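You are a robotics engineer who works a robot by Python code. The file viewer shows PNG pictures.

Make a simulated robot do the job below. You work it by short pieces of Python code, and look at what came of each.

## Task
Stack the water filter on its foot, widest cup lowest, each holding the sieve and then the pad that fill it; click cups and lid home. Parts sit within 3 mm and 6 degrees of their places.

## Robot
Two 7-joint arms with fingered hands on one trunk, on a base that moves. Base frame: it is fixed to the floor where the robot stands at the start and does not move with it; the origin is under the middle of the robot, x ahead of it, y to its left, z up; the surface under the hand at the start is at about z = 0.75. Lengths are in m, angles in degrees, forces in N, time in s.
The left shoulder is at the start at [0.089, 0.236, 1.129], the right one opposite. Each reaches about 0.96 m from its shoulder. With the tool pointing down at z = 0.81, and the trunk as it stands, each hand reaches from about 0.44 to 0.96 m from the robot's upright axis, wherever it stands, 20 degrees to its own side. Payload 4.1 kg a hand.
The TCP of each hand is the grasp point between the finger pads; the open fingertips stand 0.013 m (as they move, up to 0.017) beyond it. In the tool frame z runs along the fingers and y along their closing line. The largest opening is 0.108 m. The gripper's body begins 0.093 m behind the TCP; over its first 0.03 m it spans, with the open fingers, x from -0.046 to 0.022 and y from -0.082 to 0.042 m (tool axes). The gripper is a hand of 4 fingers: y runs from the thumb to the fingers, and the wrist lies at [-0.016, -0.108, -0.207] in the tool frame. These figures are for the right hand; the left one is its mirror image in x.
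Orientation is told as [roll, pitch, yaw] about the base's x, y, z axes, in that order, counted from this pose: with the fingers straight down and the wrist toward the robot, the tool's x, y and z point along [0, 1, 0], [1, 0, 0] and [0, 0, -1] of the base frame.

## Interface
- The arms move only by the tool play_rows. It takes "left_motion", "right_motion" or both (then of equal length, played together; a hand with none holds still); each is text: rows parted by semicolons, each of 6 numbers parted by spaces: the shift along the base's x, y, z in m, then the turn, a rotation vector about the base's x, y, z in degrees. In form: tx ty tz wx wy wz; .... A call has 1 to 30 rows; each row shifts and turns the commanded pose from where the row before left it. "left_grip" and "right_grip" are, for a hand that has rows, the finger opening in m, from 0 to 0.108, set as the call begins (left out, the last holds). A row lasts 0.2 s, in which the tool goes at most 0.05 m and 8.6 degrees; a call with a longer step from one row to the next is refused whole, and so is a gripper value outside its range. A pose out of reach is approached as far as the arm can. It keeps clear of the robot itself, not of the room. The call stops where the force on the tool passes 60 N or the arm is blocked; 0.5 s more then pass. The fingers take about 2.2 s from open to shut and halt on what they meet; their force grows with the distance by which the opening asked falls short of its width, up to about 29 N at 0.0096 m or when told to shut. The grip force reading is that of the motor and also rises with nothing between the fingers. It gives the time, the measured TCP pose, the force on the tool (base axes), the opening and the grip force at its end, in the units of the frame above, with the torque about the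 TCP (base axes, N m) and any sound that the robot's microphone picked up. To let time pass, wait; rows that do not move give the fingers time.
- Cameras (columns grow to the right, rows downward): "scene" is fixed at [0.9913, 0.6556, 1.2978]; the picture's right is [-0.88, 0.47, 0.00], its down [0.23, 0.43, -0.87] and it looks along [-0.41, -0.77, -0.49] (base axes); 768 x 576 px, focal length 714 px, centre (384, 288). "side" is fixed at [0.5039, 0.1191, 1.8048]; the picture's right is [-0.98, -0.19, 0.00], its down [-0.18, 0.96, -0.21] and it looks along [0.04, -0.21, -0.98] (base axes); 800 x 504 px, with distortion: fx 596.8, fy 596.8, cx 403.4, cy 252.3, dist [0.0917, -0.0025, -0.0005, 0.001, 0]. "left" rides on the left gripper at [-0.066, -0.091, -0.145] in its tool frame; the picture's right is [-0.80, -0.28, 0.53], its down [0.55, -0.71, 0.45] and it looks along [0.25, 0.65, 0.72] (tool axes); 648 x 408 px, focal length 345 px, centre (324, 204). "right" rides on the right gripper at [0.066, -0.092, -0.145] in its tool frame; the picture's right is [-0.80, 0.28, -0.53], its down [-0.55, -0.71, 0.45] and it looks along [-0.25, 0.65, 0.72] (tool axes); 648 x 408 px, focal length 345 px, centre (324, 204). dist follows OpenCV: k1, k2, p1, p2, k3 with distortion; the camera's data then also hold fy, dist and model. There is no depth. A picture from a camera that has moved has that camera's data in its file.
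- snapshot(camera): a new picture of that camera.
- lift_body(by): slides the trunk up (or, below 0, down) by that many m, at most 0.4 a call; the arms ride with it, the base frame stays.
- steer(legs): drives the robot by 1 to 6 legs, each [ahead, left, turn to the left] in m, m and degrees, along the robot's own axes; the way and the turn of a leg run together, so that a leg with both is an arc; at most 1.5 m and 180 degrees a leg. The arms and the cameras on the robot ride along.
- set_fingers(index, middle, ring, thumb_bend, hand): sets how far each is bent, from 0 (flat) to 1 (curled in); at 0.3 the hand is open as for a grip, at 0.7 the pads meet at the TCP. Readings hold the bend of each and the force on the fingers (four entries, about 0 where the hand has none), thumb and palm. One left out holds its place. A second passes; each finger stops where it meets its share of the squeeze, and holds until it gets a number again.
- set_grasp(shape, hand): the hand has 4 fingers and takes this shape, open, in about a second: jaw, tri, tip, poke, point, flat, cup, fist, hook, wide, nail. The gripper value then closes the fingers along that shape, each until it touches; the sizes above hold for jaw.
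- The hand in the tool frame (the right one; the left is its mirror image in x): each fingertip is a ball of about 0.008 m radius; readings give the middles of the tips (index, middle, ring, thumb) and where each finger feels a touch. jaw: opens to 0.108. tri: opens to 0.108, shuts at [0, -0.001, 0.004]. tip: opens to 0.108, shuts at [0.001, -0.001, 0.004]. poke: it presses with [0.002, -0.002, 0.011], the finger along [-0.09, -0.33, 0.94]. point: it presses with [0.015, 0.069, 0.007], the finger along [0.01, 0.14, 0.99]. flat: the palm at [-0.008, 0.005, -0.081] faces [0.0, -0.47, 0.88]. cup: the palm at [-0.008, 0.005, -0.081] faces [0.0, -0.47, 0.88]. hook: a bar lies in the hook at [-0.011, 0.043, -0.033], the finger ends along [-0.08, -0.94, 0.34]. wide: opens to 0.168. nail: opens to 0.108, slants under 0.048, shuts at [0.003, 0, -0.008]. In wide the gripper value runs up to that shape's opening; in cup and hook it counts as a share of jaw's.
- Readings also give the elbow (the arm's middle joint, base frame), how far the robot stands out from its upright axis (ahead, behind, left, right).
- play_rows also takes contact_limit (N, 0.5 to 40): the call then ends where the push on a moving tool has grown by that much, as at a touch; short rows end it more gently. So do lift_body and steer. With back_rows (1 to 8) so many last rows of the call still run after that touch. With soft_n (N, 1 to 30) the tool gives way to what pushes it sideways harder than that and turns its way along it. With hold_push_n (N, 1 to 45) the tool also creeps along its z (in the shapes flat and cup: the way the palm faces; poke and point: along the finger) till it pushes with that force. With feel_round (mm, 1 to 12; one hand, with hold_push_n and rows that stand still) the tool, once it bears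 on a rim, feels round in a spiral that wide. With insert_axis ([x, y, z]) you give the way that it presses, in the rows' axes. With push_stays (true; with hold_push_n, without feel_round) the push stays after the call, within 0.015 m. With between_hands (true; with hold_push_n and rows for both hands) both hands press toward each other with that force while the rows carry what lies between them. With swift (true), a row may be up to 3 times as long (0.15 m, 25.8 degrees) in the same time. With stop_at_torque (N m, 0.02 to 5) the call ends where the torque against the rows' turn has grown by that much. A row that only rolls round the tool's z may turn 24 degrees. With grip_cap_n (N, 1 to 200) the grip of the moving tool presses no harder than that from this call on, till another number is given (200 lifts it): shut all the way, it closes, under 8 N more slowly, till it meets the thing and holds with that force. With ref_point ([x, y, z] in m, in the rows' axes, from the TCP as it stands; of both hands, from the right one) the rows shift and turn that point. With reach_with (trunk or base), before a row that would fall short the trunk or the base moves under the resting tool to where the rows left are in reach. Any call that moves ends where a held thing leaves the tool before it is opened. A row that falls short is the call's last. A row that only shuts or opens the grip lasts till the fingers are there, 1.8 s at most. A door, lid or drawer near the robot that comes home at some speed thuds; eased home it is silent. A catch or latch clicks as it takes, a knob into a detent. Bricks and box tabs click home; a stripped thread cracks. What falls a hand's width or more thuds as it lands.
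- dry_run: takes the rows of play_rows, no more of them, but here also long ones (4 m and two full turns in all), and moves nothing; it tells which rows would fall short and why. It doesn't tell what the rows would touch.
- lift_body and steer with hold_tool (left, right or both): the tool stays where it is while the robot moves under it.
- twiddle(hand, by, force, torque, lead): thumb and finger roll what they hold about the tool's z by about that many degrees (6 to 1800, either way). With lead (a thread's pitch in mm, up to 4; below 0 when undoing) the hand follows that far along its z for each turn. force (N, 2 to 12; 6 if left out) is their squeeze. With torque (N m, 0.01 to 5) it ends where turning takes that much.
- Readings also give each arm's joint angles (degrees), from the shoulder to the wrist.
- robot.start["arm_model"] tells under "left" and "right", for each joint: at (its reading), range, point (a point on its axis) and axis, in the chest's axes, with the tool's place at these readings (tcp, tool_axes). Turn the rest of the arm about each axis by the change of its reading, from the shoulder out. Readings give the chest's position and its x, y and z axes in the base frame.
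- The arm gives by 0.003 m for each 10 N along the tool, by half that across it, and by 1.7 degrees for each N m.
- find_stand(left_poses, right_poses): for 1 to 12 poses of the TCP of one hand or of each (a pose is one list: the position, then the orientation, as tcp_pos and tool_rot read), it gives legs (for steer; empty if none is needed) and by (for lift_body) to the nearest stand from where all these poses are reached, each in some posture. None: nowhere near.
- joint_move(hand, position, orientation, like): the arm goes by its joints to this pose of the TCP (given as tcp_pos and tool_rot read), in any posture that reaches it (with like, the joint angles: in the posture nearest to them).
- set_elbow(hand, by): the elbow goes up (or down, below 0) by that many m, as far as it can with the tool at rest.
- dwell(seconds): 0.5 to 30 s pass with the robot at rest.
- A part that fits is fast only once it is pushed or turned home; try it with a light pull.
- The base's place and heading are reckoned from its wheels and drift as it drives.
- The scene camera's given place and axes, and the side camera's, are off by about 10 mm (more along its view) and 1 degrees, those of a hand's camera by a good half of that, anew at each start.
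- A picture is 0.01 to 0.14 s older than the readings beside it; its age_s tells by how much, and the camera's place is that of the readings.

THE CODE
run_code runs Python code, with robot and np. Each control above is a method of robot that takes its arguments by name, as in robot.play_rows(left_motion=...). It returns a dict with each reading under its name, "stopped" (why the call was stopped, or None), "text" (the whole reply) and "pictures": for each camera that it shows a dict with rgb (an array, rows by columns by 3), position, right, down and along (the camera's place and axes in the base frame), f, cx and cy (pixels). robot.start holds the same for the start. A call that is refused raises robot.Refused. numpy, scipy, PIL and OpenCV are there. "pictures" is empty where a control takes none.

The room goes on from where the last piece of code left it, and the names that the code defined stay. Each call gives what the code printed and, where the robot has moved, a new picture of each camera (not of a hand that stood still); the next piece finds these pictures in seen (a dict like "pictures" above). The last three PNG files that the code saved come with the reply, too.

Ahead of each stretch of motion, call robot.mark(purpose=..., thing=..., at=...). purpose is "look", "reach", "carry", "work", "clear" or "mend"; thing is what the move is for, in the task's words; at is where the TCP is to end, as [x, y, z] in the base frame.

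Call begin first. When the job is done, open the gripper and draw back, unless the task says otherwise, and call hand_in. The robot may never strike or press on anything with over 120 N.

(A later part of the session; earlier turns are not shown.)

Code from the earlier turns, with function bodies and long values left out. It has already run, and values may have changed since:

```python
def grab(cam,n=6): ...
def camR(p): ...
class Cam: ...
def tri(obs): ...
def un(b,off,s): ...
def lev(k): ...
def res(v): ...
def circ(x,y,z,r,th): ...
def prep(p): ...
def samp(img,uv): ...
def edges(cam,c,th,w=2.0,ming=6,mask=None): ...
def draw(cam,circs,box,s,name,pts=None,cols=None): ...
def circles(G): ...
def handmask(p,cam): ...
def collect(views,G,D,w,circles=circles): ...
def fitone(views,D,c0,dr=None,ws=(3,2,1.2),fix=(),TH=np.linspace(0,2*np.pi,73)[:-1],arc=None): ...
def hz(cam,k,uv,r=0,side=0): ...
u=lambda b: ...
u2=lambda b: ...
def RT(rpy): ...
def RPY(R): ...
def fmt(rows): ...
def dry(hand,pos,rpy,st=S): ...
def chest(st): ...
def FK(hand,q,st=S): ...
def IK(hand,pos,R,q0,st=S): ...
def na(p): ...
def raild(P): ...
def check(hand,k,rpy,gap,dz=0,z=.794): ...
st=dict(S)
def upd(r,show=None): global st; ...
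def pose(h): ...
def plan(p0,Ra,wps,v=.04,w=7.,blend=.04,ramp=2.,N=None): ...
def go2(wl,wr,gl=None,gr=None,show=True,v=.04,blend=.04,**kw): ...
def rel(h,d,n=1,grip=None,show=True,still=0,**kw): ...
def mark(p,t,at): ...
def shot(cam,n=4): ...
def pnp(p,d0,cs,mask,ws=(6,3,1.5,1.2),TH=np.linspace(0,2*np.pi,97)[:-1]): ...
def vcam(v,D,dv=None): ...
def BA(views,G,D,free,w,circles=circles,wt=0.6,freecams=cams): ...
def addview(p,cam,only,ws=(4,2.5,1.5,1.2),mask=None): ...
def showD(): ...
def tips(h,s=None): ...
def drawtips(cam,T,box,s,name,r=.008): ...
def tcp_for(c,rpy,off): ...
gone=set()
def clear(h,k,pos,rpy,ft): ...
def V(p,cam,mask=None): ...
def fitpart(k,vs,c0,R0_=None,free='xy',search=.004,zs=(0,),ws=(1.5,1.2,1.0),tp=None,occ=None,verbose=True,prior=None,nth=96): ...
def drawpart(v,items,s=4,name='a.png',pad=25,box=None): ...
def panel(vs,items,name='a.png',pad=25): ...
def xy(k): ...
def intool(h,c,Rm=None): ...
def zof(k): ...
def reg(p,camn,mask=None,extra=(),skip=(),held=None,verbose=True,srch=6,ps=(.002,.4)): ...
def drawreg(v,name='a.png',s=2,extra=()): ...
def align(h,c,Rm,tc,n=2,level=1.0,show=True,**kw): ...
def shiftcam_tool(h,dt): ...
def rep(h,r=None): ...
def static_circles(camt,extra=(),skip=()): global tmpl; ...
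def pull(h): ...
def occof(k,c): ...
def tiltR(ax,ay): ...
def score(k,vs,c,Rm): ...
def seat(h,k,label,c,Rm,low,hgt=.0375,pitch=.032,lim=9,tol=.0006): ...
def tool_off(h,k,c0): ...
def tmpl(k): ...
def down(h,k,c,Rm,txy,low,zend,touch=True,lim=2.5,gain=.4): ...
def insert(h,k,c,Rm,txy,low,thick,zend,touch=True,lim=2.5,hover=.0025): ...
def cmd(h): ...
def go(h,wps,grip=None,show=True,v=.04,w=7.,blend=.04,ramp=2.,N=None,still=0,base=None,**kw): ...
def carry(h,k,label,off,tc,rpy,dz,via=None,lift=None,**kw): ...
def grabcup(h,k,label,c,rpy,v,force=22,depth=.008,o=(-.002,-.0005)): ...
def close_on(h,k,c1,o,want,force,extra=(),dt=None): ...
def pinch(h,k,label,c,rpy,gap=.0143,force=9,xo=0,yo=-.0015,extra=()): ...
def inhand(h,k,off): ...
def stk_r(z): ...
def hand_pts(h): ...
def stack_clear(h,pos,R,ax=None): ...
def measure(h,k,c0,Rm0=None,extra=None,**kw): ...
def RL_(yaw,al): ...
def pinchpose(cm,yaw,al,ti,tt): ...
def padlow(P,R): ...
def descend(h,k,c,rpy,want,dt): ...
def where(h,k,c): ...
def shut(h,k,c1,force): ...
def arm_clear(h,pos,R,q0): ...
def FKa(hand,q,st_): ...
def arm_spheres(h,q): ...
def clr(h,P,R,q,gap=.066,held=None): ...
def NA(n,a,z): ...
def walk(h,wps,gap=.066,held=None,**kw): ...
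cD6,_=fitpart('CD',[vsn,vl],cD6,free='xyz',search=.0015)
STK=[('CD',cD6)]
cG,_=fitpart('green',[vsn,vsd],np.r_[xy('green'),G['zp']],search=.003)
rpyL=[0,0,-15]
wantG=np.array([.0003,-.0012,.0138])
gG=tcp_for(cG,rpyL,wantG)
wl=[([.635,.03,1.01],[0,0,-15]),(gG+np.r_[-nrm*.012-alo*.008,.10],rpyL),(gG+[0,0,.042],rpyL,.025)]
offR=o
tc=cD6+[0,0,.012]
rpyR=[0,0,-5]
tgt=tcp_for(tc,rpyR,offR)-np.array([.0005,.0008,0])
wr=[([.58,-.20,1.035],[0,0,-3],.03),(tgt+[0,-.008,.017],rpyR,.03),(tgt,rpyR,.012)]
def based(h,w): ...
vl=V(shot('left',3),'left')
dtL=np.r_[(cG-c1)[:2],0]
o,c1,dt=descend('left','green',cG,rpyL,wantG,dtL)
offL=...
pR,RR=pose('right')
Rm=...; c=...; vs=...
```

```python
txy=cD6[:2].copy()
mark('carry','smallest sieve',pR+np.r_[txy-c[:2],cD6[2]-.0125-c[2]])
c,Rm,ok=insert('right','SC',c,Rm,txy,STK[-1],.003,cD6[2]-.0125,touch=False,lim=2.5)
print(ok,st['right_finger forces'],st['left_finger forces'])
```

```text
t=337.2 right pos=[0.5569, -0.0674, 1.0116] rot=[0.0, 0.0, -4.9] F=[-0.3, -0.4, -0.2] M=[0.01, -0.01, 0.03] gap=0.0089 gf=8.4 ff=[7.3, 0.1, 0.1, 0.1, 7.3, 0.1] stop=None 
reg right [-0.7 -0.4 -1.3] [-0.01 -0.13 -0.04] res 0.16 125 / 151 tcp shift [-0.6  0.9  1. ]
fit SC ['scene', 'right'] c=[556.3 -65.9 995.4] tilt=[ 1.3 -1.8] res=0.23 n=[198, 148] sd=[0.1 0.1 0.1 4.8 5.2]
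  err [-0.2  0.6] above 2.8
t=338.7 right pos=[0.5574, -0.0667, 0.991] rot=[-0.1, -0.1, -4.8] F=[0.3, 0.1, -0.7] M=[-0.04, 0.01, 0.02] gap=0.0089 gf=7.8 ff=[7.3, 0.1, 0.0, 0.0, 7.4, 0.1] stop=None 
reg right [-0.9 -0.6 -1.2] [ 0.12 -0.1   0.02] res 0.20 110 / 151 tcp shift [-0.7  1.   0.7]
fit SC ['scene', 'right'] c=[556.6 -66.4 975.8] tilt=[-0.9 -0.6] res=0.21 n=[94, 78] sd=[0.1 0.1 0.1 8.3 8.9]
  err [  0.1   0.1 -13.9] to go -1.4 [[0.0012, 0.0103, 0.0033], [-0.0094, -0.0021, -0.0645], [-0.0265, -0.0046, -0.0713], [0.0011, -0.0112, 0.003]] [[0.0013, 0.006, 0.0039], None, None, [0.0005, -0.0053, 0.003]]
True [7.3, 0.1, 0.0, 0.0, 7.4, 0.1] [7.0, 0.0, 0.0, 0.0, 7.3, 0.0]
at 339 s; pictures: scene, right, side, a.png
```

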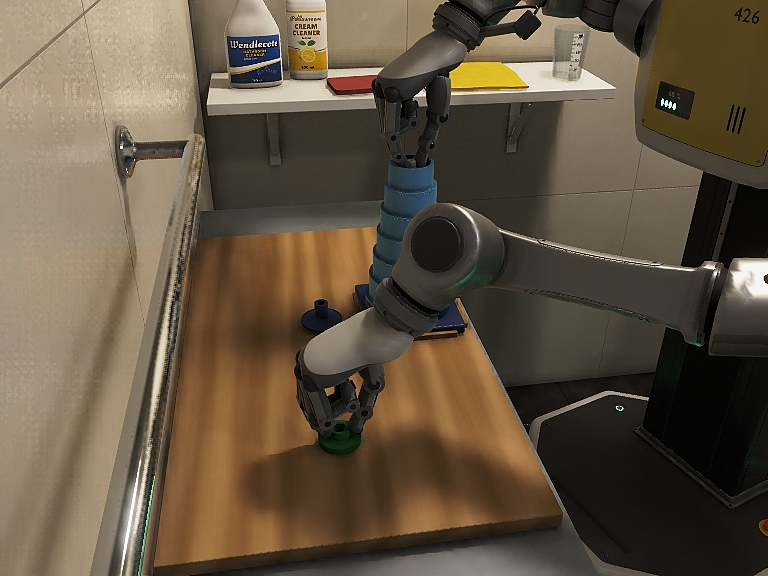

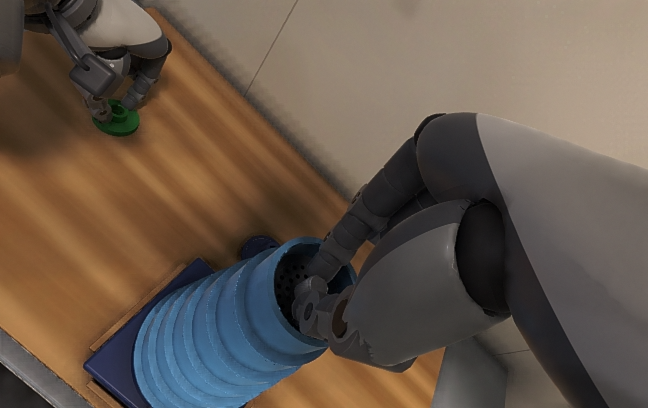

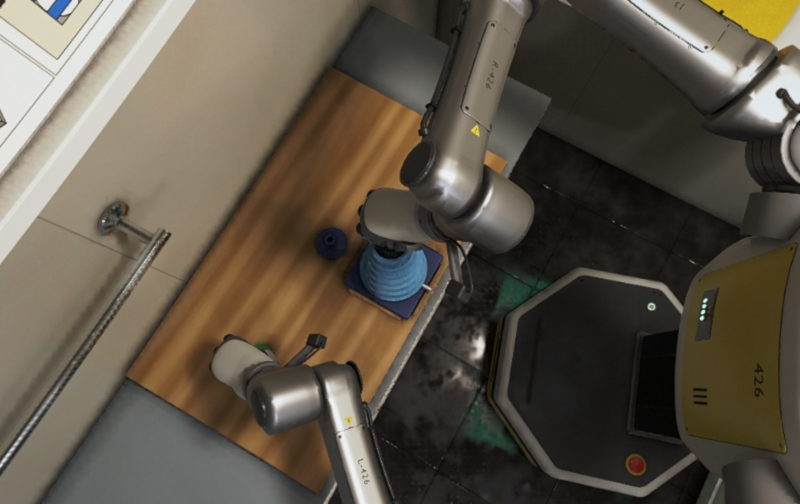

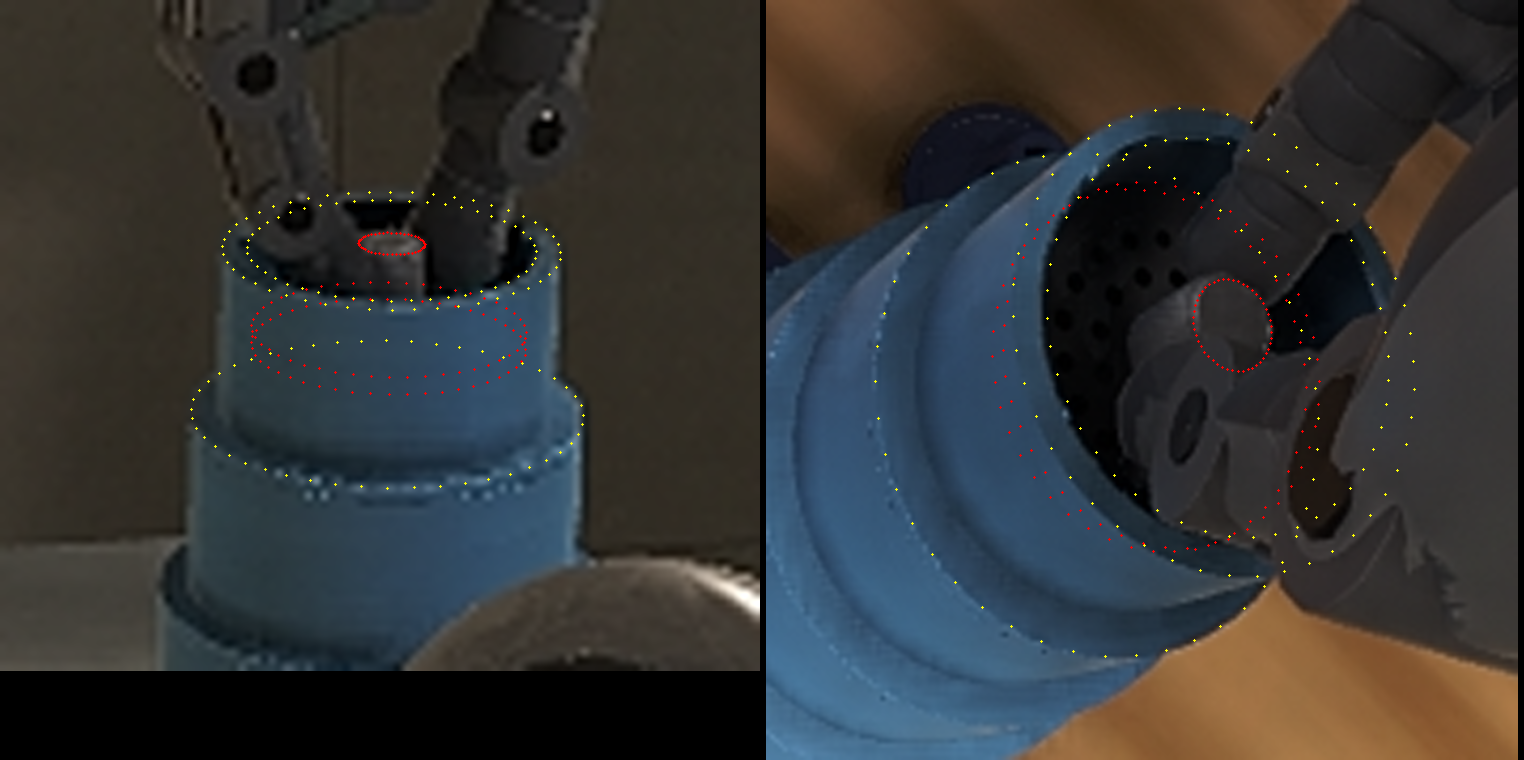

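```python
p,R=pose('right')
mark('clear','smallest sieve',p+[0,0,.035])
rel('right',[0,0,0],n=1,still=2,grip=.013)
print(st['right_fingertips'],st['right_finger forces'],st.get('right_touch'))
c2,Rm2,vs=measure('right','SC',cD6-[0,0,.0255],search=.001,zs=(-.001,0,.001,.002),occ=occof('CD',cD6),items=[('CD',cD6,None)])
print((c2-cD6)*1e3)
```

```text
t=339.9 right pos=[0.5572, -0.067, 0.9912] rot=[0.0, 0.0, -4.9] F=[1.1, -0.2, 0.7] M=[0.01, -0.02, 0.0] gap=0.0101 gf=0.1 ff=[0.1, 0.1, 0.1, 0.0, 0.0, 0.0] stop=None {'right_mean force': [-0.11, 0.02, -0.2]}
[[0.0014, 0.0133, 0.0053], [-0.0094, -0.0021, -0.0645], [-0.0265, -0.0046, -0.0713], [-0.0001, -0.014, 0.0032]] [0.1, 0.1, 0.1, 0.0, 0.0, 0.0] [[0.0013, 0.006, 0.0039], None, None, [0.0005, -0.0053, 0.003]]
reg right [-1.2 -0.6 -1.3] [ 0.13 -0.17 -0.01] res 0.19 128 / 173 tcp shift [-0.8  1.   0.7]
fit SC ['scene', 'right'] c=[553.2 -63.9 967.6] tilt=[0.2 2.3] res=0.14 n=[31, 61] sd=[ 0.2  0.2  0.2 12.7  8.8]
[ -3.24924971   2.57005583 -22.06155755]
at 340 s; pictures: scene, side, a.png
```

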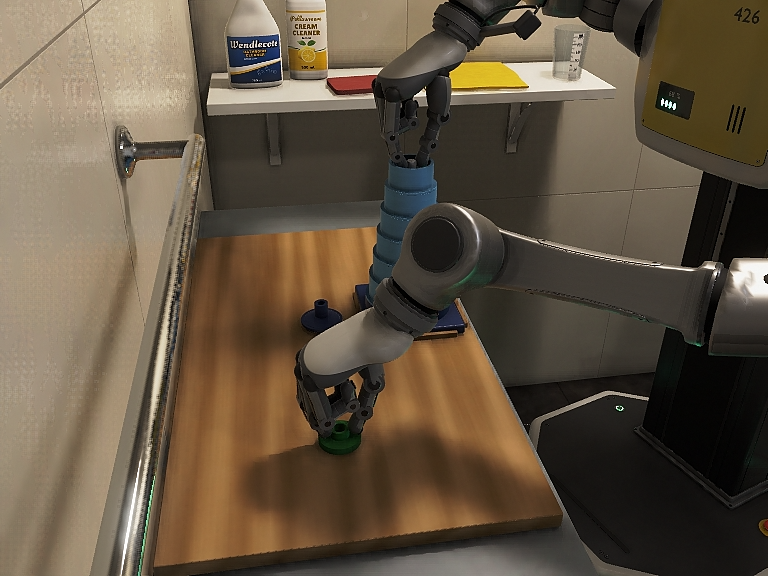

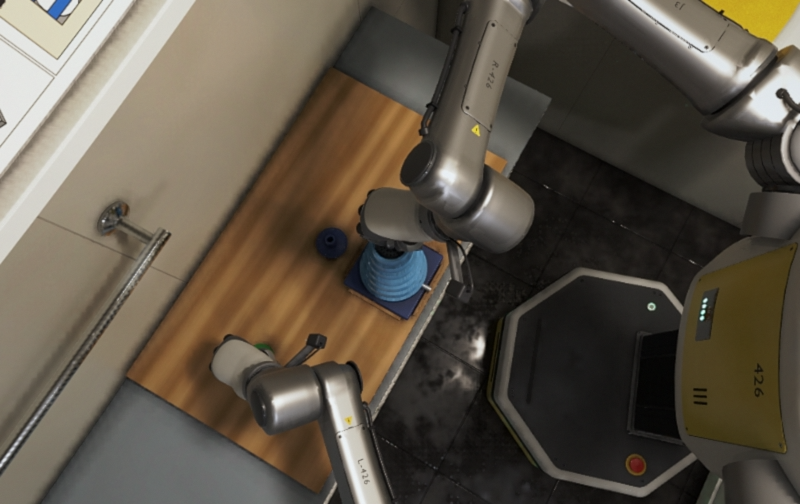

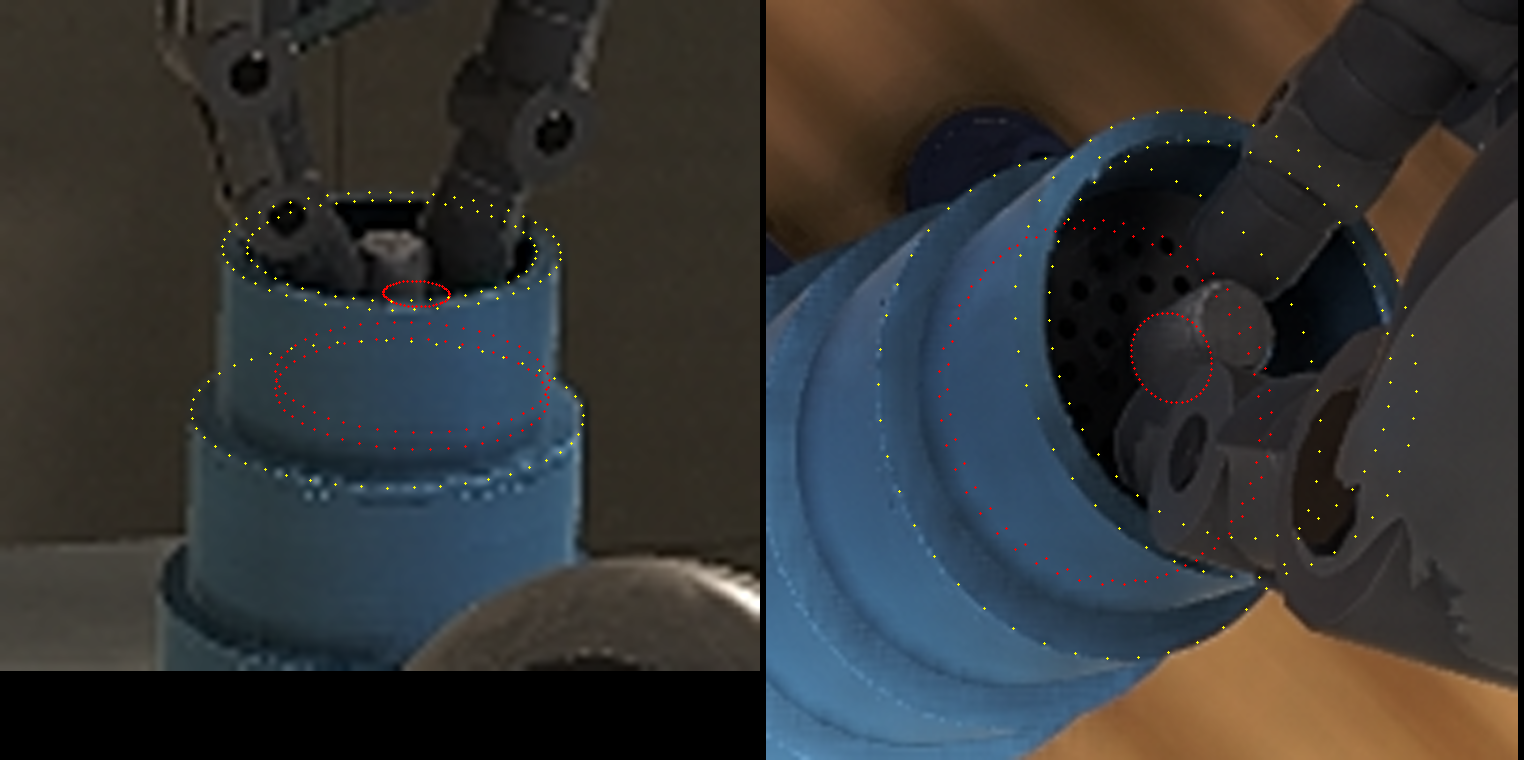

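```python
rel('right',[0,0,.002],n=1,still=2,grip=.0165)
print(st['right_fingertips'],st['right_finger forces'],st.get('right_touch'))
c2,Rm2,vs=measure('right','SC',cD6-[0,0,.0255],search=.001,zs=(-.001,0,.001,.002),occ=occof('CD',cD6),items=[('CD',cD6,None)])
print((c2-cD6)*1e3)
```

```text
t=341.0 right pos=[0.5561, -0.067, 0.9941] rot=[0.0, 0.0, -4.9] F=[1.1, -0.4, 0.0] M=[-0.03, -0.04, 0.02] gap=0.0155 gf=0.0 ff=[0.1, 0.0, 0.1, 0.0, 0.9, 0.0] stop=None {'right_mean force': [0.93, 0.1, 0.18]}
[[0.001, 0.0157, 0.0054], [-0.0091, -0.0035, -0.0581], [-0.0267, -0.0062, -0.066], [0.0004, -0.0148, 0.0031]] [0.1, 0.0, 0.1, 0.0, 0.9, 0.0] [None, None, None, [0.0037, -0.0241, 0.006]]
reg right [ 0.6  0.1 -1.9] [-0.02 -0.15  0.03] res 0.21 125 / 177 tcp shift [-1.  -0.3  1.9]
fit SC ['scene', 'right'] c=[556.9 -67.6 961.7] tilt=[ 0.5 -0.6] res=0.20 n=[75] sd=[ 1.5  1.2  2.4 19.9 22. ]
[  0.4346826   -1.13374825 -27.90566359]
at 341 s; pictures: scene, right, side, a.png
```

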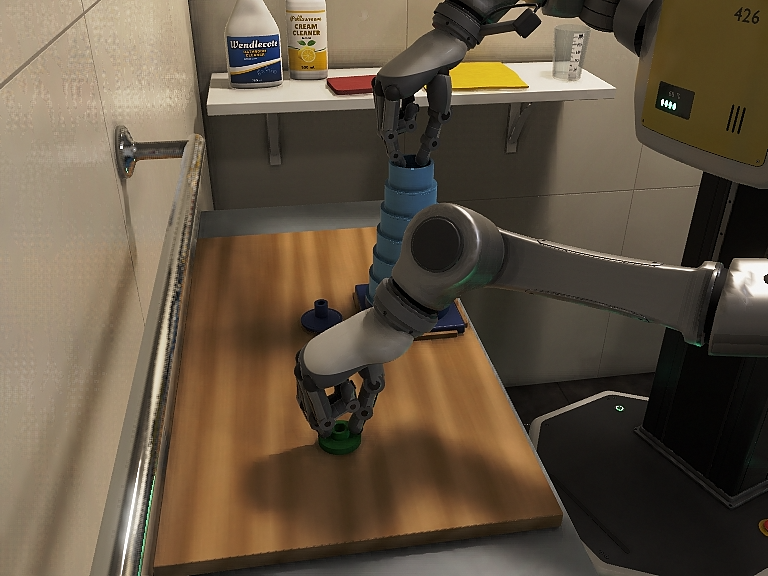

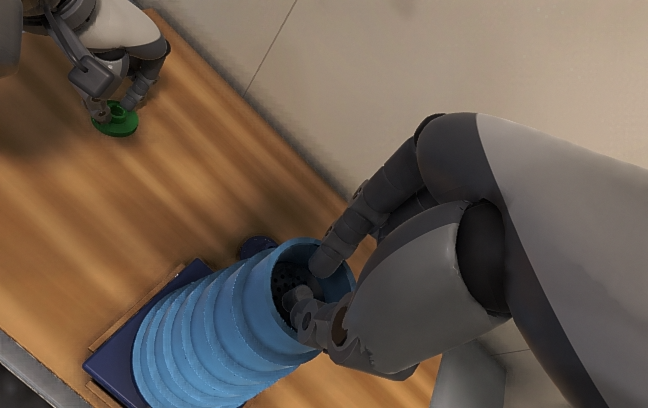

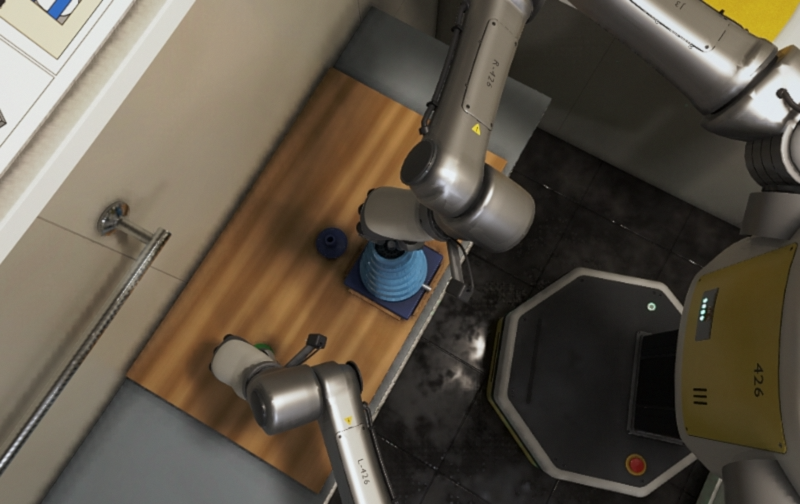

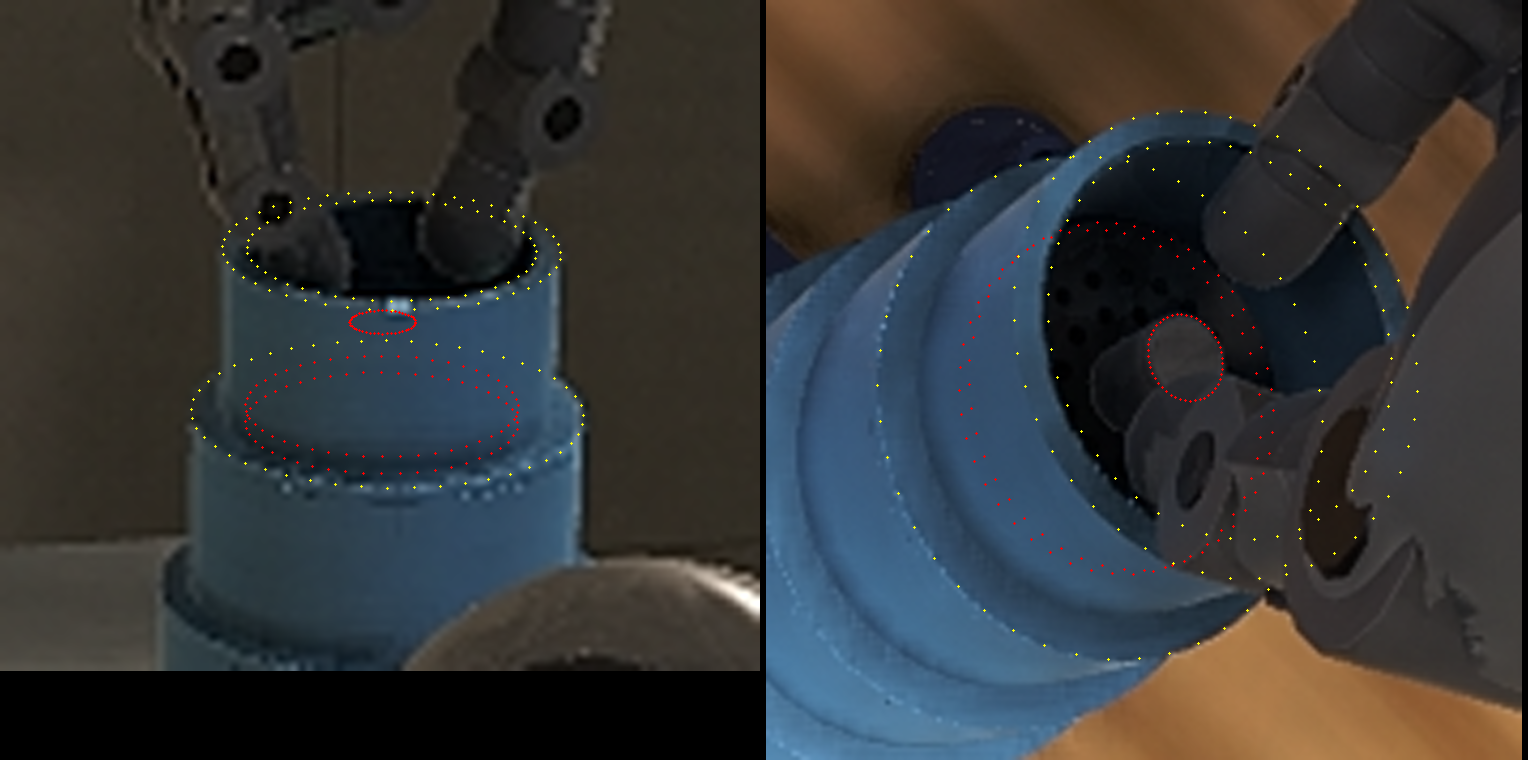

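```python
restR=np.array([.53,-.30,1.03])
mark('clear','smallest sieve',restR)
go('right',[(cmd('right')+[0,0,.03],None,.015)],ramp=1.5)
go('right',[([.553,-.10,1.04],None),(restR,[0,0,0])],grip=.08,blend=.02)
vsn,vsd=V(shot('scene',2),'scene'),V(shot('side',3),'side')
cD6,_=fitpart('CD',[vsn,vsd],cD6,free='xyz',search=.0015); STK=[('CD',cD6)]
cS,RS=fitpart('SC',[vsd],cD6-[0,0,.0256],free='xy',search=.0012,occ=occof('CD',cD6)); print((cS-cD6)*1e3)
cS2,RS2=fitpart('SC',[vsd,vsn],cS,free='xyzab',search=0,occ=occof('CD',cD6)); print((cS2-cD6)*1e3)
panel([vsn,vsd],[('SC',cS,RS),('CD',cD6,None)])
print(st['left_finger forces'])
```

```text
t=342.4 right pos=[0.558, -0.0681, 1.0224] rot=[0.0, 0.0, -4.9] F=[-0.4, 0.2, -0.7] M=[-0.02, 0.01, 0.02] gap=0.0163 gf=0.1 ff=[0.0, 0.1, 0.0, 0.0, 0.1, 0.0] stop=None 
t=345.3 right pos=[0.5296, -0.2991, 1.03] rot=[0.1, 0.1, -0.6] F=[0.3, 0.0, 0.2] M=[-0.02, 0.01, 0.01] gap=0.0827 gf=0.1 ff=[0.1, 0.1, 0.1, 0.0, 0.1, 0.1] stop=None 
fit CD ['scene', 'side'] c=[556.6 -66.6 989.6] tilt=[0. 0.] res=0.12 n=[253, 237] sd=[0.1 0.1 0.1]
fit SC ['side'] c=[555.8 -67.  964. ] tilt=[0. 0.] res=0.13 n=[133] sd=[0.1 0.1]
[ -0.7569556   -0.32866759 -25.6       ]
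fit SC ['side', 'scene'] c=[555.7 -67.  964.1] tilt=[ 1.5 -0.5] res=0.14 n=[135, 13] sd=[ 0.2  0.2  0.3 15.3 15. ]
[ -0.93493488  -0.35581477 -25.53901463]
[7.5, 0.0, 0.1, 0.1, 7.8, 0.1]
at 345 s; pictures: scene, right, side, a.png
```

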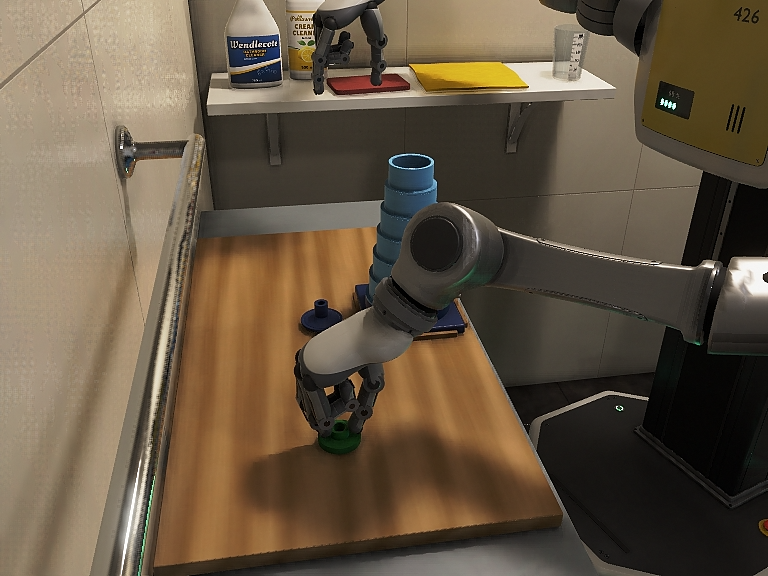

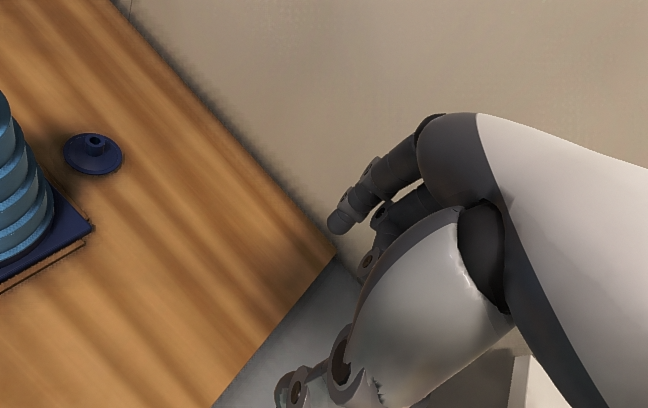

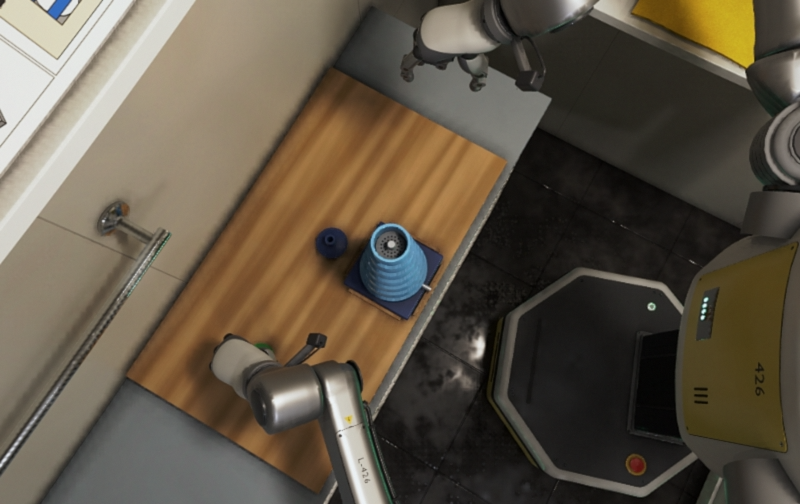

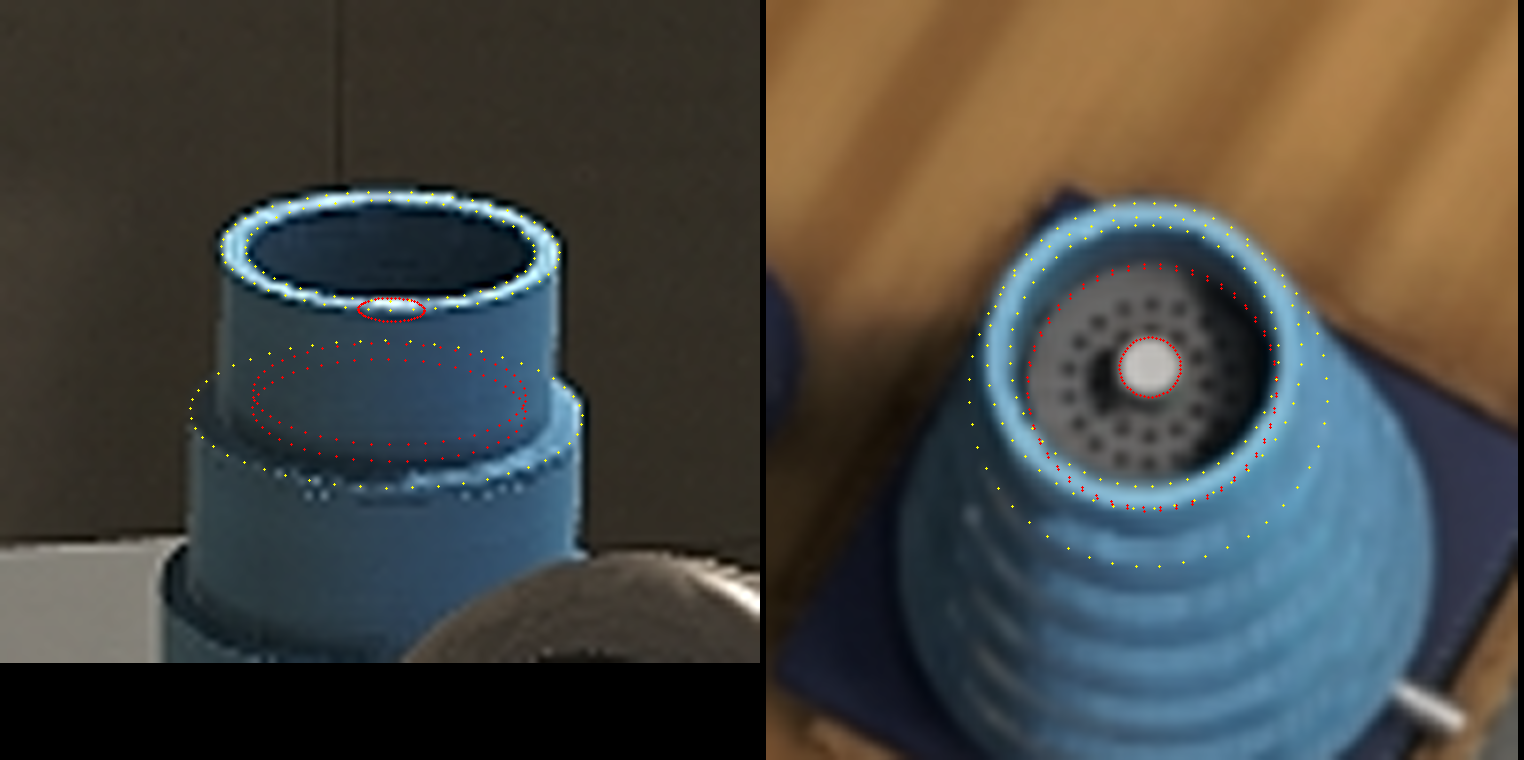

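```python
txy=(cD6[:2]*.45+cS[:2]*.55)
rpy=[0,0,-15]; tc=np.r_[txy,cD6[2]+.017]
tgt=tcp_for(tc,rpy,offL)-np.array([-.0012,-.0008,0])
wps=[(cmd('left')+[-.003,0,.04],None,.025),([.635,.025,1.035],rpy,.03),(tgt+[.005,.005,.017],rpy,.03),(tgt,rpy,.012)]
m=walk('left',wps,gap=.02,held=([0,0,.012],.012),blend=.025)
if m[1]>.02:
    mark('carry','green pad',tgt-[0,0,.019])
    go('left',wps,blend=.025)
    c,Rm,vs=measure('left','green',tc,search=.004,zs=(-.002,-.001,0,.001,.002),items=[('CD',cD6,None)])
    p,R=pose('left'); print((c-tc)*1e3, st['left_finger forces'],'in tool',R.T@(c-p-vs[1].get('dtcp',0))*1e3,st['left_fingertips'])
```

```text
[0.67  0.362 0.797] ik 0.0 stack 111 13 rail 162 wall 126
[0.668 0.361 0.815] ik 0.0 stack 113 13 rail 158 wall 128
[0.664 0.355 0.838] ik 0.0 stack 110 13 rail 142 wall 132
[0.656 0.341 0.861] ik 0.0 stack 100 13 rail 128 wall 140
[0.648 0.326 0.884] ik 0.0 stack 92 12 rail 117 wall 148
[0.639 0.311 0.907] ik 0.0 stack 88 12 rail 109 wall 156
[0.631 0.296 0.93 ] ik 0.0 stack 92 12 rail 104 wall 165
[0.623 0.281 0.954] ik 0.0 stack 102 12 rail 104 wall 173
[0.614 0.266 0.977] ik 0.0 stack 108 20 rail 107 wall 182
[0.606 0.251 1.   ] ik 0.0 stack 101 20 rail 114 wall 190
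[0.597 0.236 1.022] ik 0.0 stack 91 28 rail 124 wall 199
[0.587 0.212 1.035] ik 0.0 stack 70 28 rail 139 wall 209
[0.577 0.186 1.035] ik 0.0 stack 45 28 rail 155 wall 219
[0.566 0.159 1.036] ik 0.0 stack 26 28 rail 173 wall 230
[0.556 0.134 1.035] ik 0.0 stack 21 28 rail 192 wall 239
[0.552 0.122 1.029] ik 0.0 stack 15 28 rail 201 wall 244
[0.55  0.119 1.021] ik 0.0 stack 7 28 rail 203 wall 246
[0.55  0.118 1.019] ik 0.0 stack 5 28 rail 204 wall 246
t=349.7 left pos=[0.5587, -0.0671, 1.0199] rot=[0.2, 0.3, -15.3] F=[0.5, 1.3, 0.0] M=[-0.03, -0.01, -0.01] gap=0.0188 gf=8.8 ff=[7.3, 0.1, 0.0, 0.0, 7.6, 0.1] stop=None 
reg left [ 2.2 -0.9 -0.9] [0.01 0.15 0.1 ] res 0.13 151 / 197 tcp shift [-1.  -1.9  0. ]
fit green ['scene', 'left'] c=[ 557.4  -68.1 1006.3] tilt=[-0.9 -0.8] res=0.22 n=[266, 223] sd=[0.1 0.1 0.1 4.7 4.6]
[ 1.24289869 -1.26237198 -0.35249438] [7.3, 0.1, 0.0, 0.0, 7.6, 0.1] in tool [ 0.80715877 -0.42816178 13.67370206] [[-0.0013, 0.0143, 0.0042], [0.0086, -0.0019, -0.0625], [0.0278, -0.0041, -0.0702], [-0.0002, -0.0163, 0.0029]]
at 350 s; pictures: scene, left, side, a.png
```

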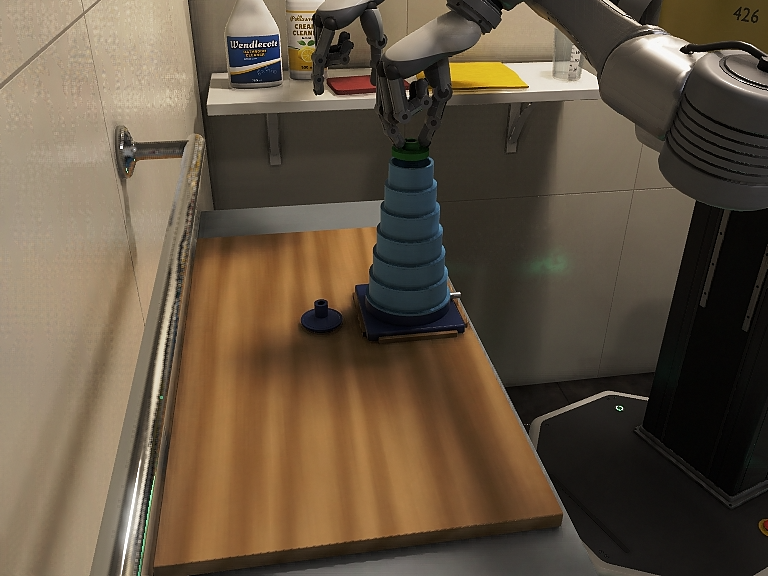

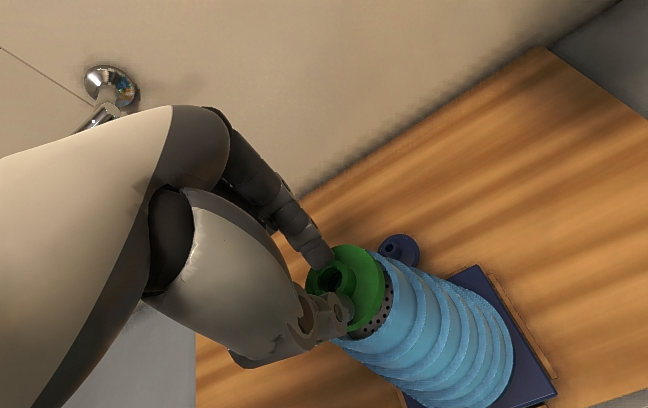

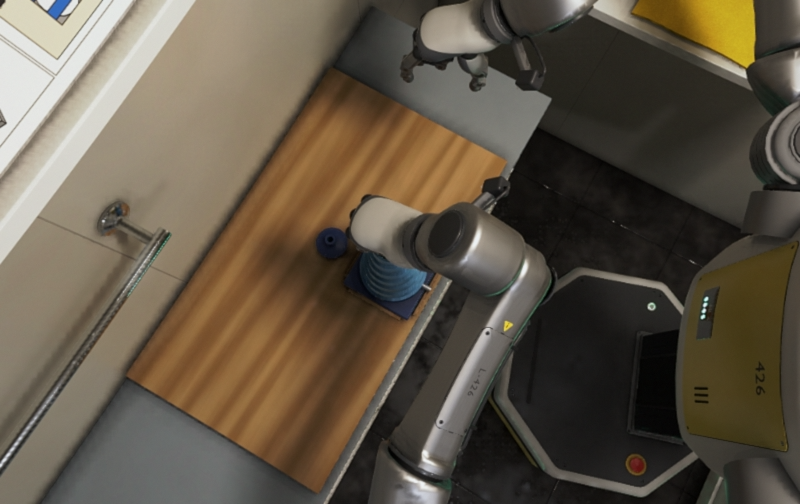

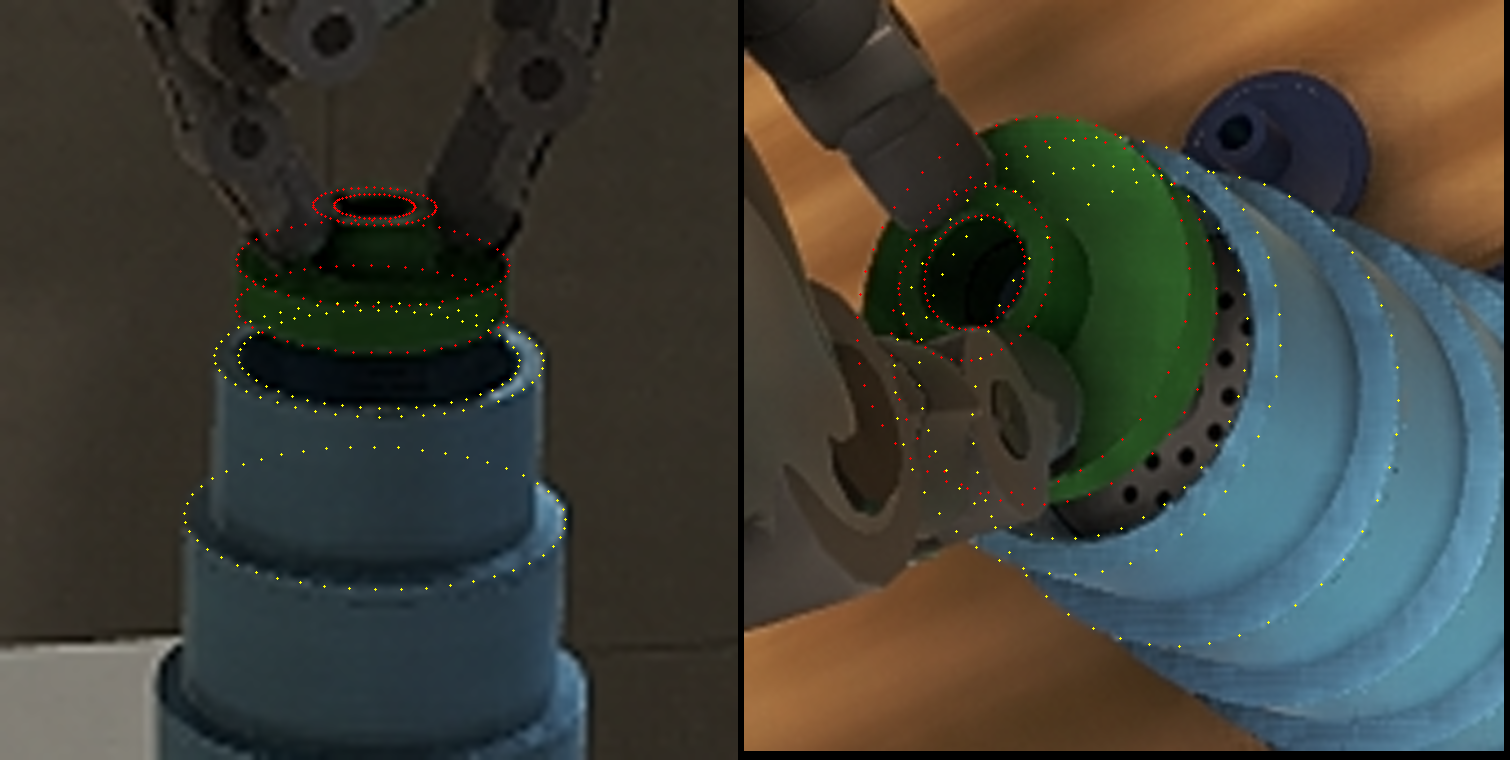

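```python
c,Rm,ok=insert('left','green',c,Rm,txy,STK[-1],.008,cD6[2]-.0022,touch=False,lim=2.0)
print(ok,st['left_finger forces'],'to peg',(c[:2]-cS[:2])*1e3,'to rim',(c-cD6)*1e3)
```

```text
t=350.6 left pos=[0.5581, -0.0644, 1.0125] rot=[0.1, 0.0, -15.2] F=[-0.2, -0.2, 0.2] M=[0.03, -0.01, 0.03] gap=0.0188 gf=8.9 ff=[7.1, 0.0, 0.0, 0.0, 7.5, 0.1] stop=None 
reg left [ 2.1 -0.8 -1.5] [-0.    0.16  0.08] res 0.22 151 / 173 tcp shift [-1.5 -1.8  0.5]
fit green ['scene', 'left'] c=[ 556.6  -66.6 1000.2] tilt=[-1.1 -1. ] res=0.22 n=[265, 212] sd=[0.1 0.1 0.1 4.7 4.9]
  err [0.5 0.3] above 2.5
t=351.8 left pos=[0.5575, -0.0653, 1.0] rot=[0.2, 0.1, -15.2] F=[-0.3, -0.2, -0.4] M=[0.02, -0.01, 0.01] gap=0.0188 gf=9.0 ff=[7.1, 0.1, 0.0, 0.1, 7.7, 0.0] stop=None 
reg left [ 1.2 -1.2 -0.1] [0.12 0.17 0.09] res 0.17 138 / 166 tcp shift [ 0.  -1.1  0.1]
fit green ['scene', 'left'] c=[556.1 -67.2 986.7] tilt=[-0.8 -0.1] res=0.24 n=[168, 182] sd=[0.1 0.1 0.1 5.8 5.4]
  err [-0.1 -0.4 -2.9] to go -0.7 [[-0.0013, 0.0143, 0.0042], [0.0086, -0.0019, -0.0625], [0.0278, -0.0041, -0.0702], [-0.0002, -0.0163, 0.0029]] [[-0.0021, 0.0089, 0.0034], None, None, [-0.0006, -0.0113, 0.0034]]
True [7.1, 0.1, 0.0, 0.1, 7.7, 0.0] to peg [ 0.26355107 -0.20928768] to rim [-0.49340453 -0.53795527 -2.87504123]
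at 352 s; pictures: scene, left, side, a.png
```

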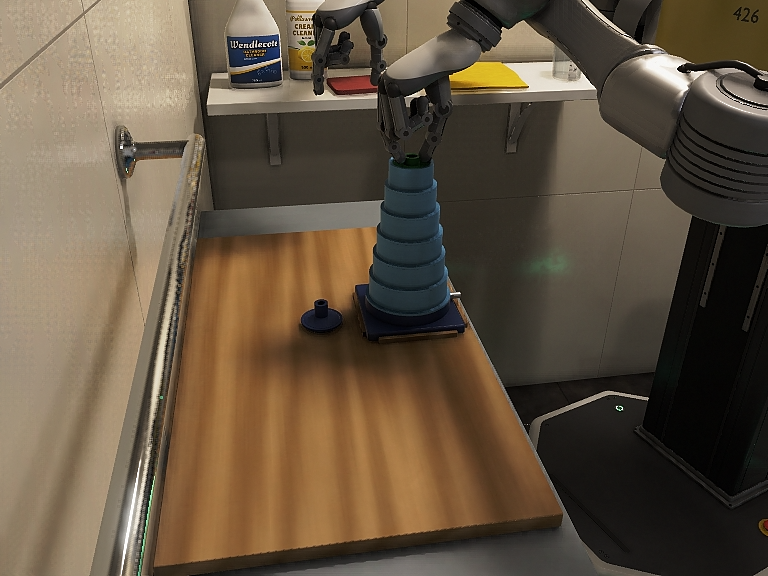

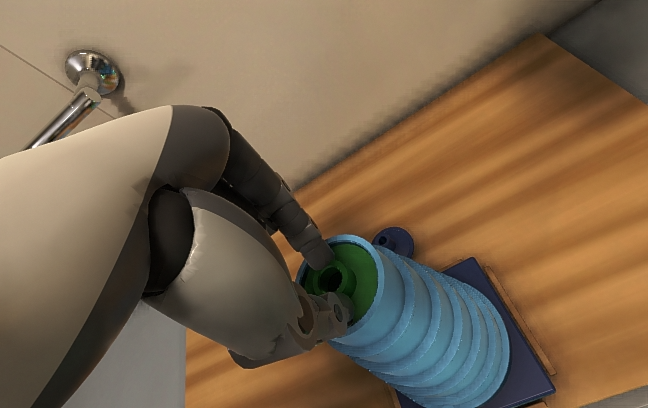

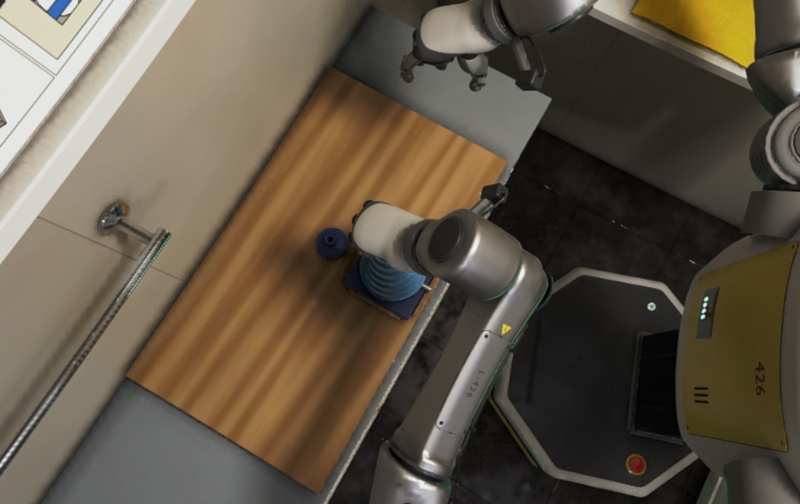

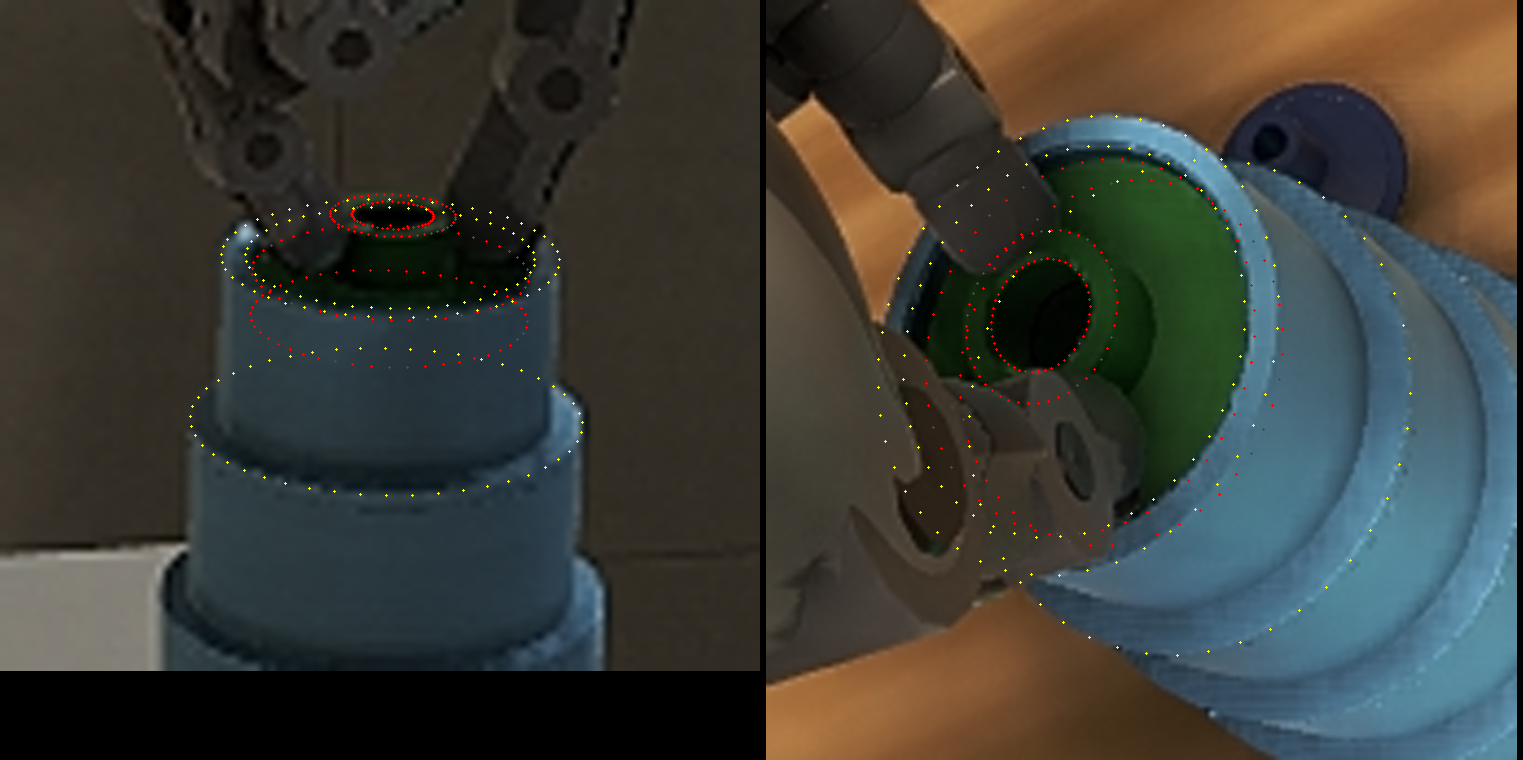

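```python
p,R=pose('left')
mark('clear','green pad',p+[0,0,.03])
rel('left',[0,0,0],n=1,still=2,grip=.024)
print(st['left_fingertips'],st['left_finger forces'],st.get('left_touch'))
c2,Rm2,vs=measure('left','green',cD6-[0,0,.0172],search=.001,zs=(-.001,0,.001,.002,.012,.013,.014,.015),occ=occof('CD',cD6),items=[('CD',cD6,None)])
print((c2-cD6)*1e3)
```

```text
t=353.3 left pos=[0.5574, -0.0651, 1.0002] rot=[0.2, 0.1, -15.2] F=[-0.1, -0.3, -0.7] M=[0.01, 0.02, 0.01] gap=0.0238 gf=0.0 ff=[0.0, 0.1, 0.0, 0.1, 0.0, 0.0] stop=None {'left_mean force': [-0.08, -0.22, -0.3]}
[[-0.0013, 0.0172, 0.004], [0.0082, -0.003, -0.0625], [0.0279, -0.0052, -0.0693], [0.0015, -0.0212, 0.0019]] [0.0, 0.1, 0.0, 0.1, 0.0, 0.0] [[-0.0021, 0.0089, 0.0034], None, None, [-0.0006, -0.0113, 0.0034]]
reg left [ 1.1 -1.4 -0.4] [0.13 0.15 0.05] res 0.20 150 / 194 tcp shift [-0.2 -1.2  0.4]
fit green ['scene', 'left'] c=[555.7 -66.2 972.5] tilt=[ 0.3 -0.7] res=0.24 n=[111, 167] sd=[0.1 0.1 0.1 6.4 4.9]
[ -0.86889189   0.41621902 -17.13945464]
at 353 s; pictures: scene, left, side, a.png
```

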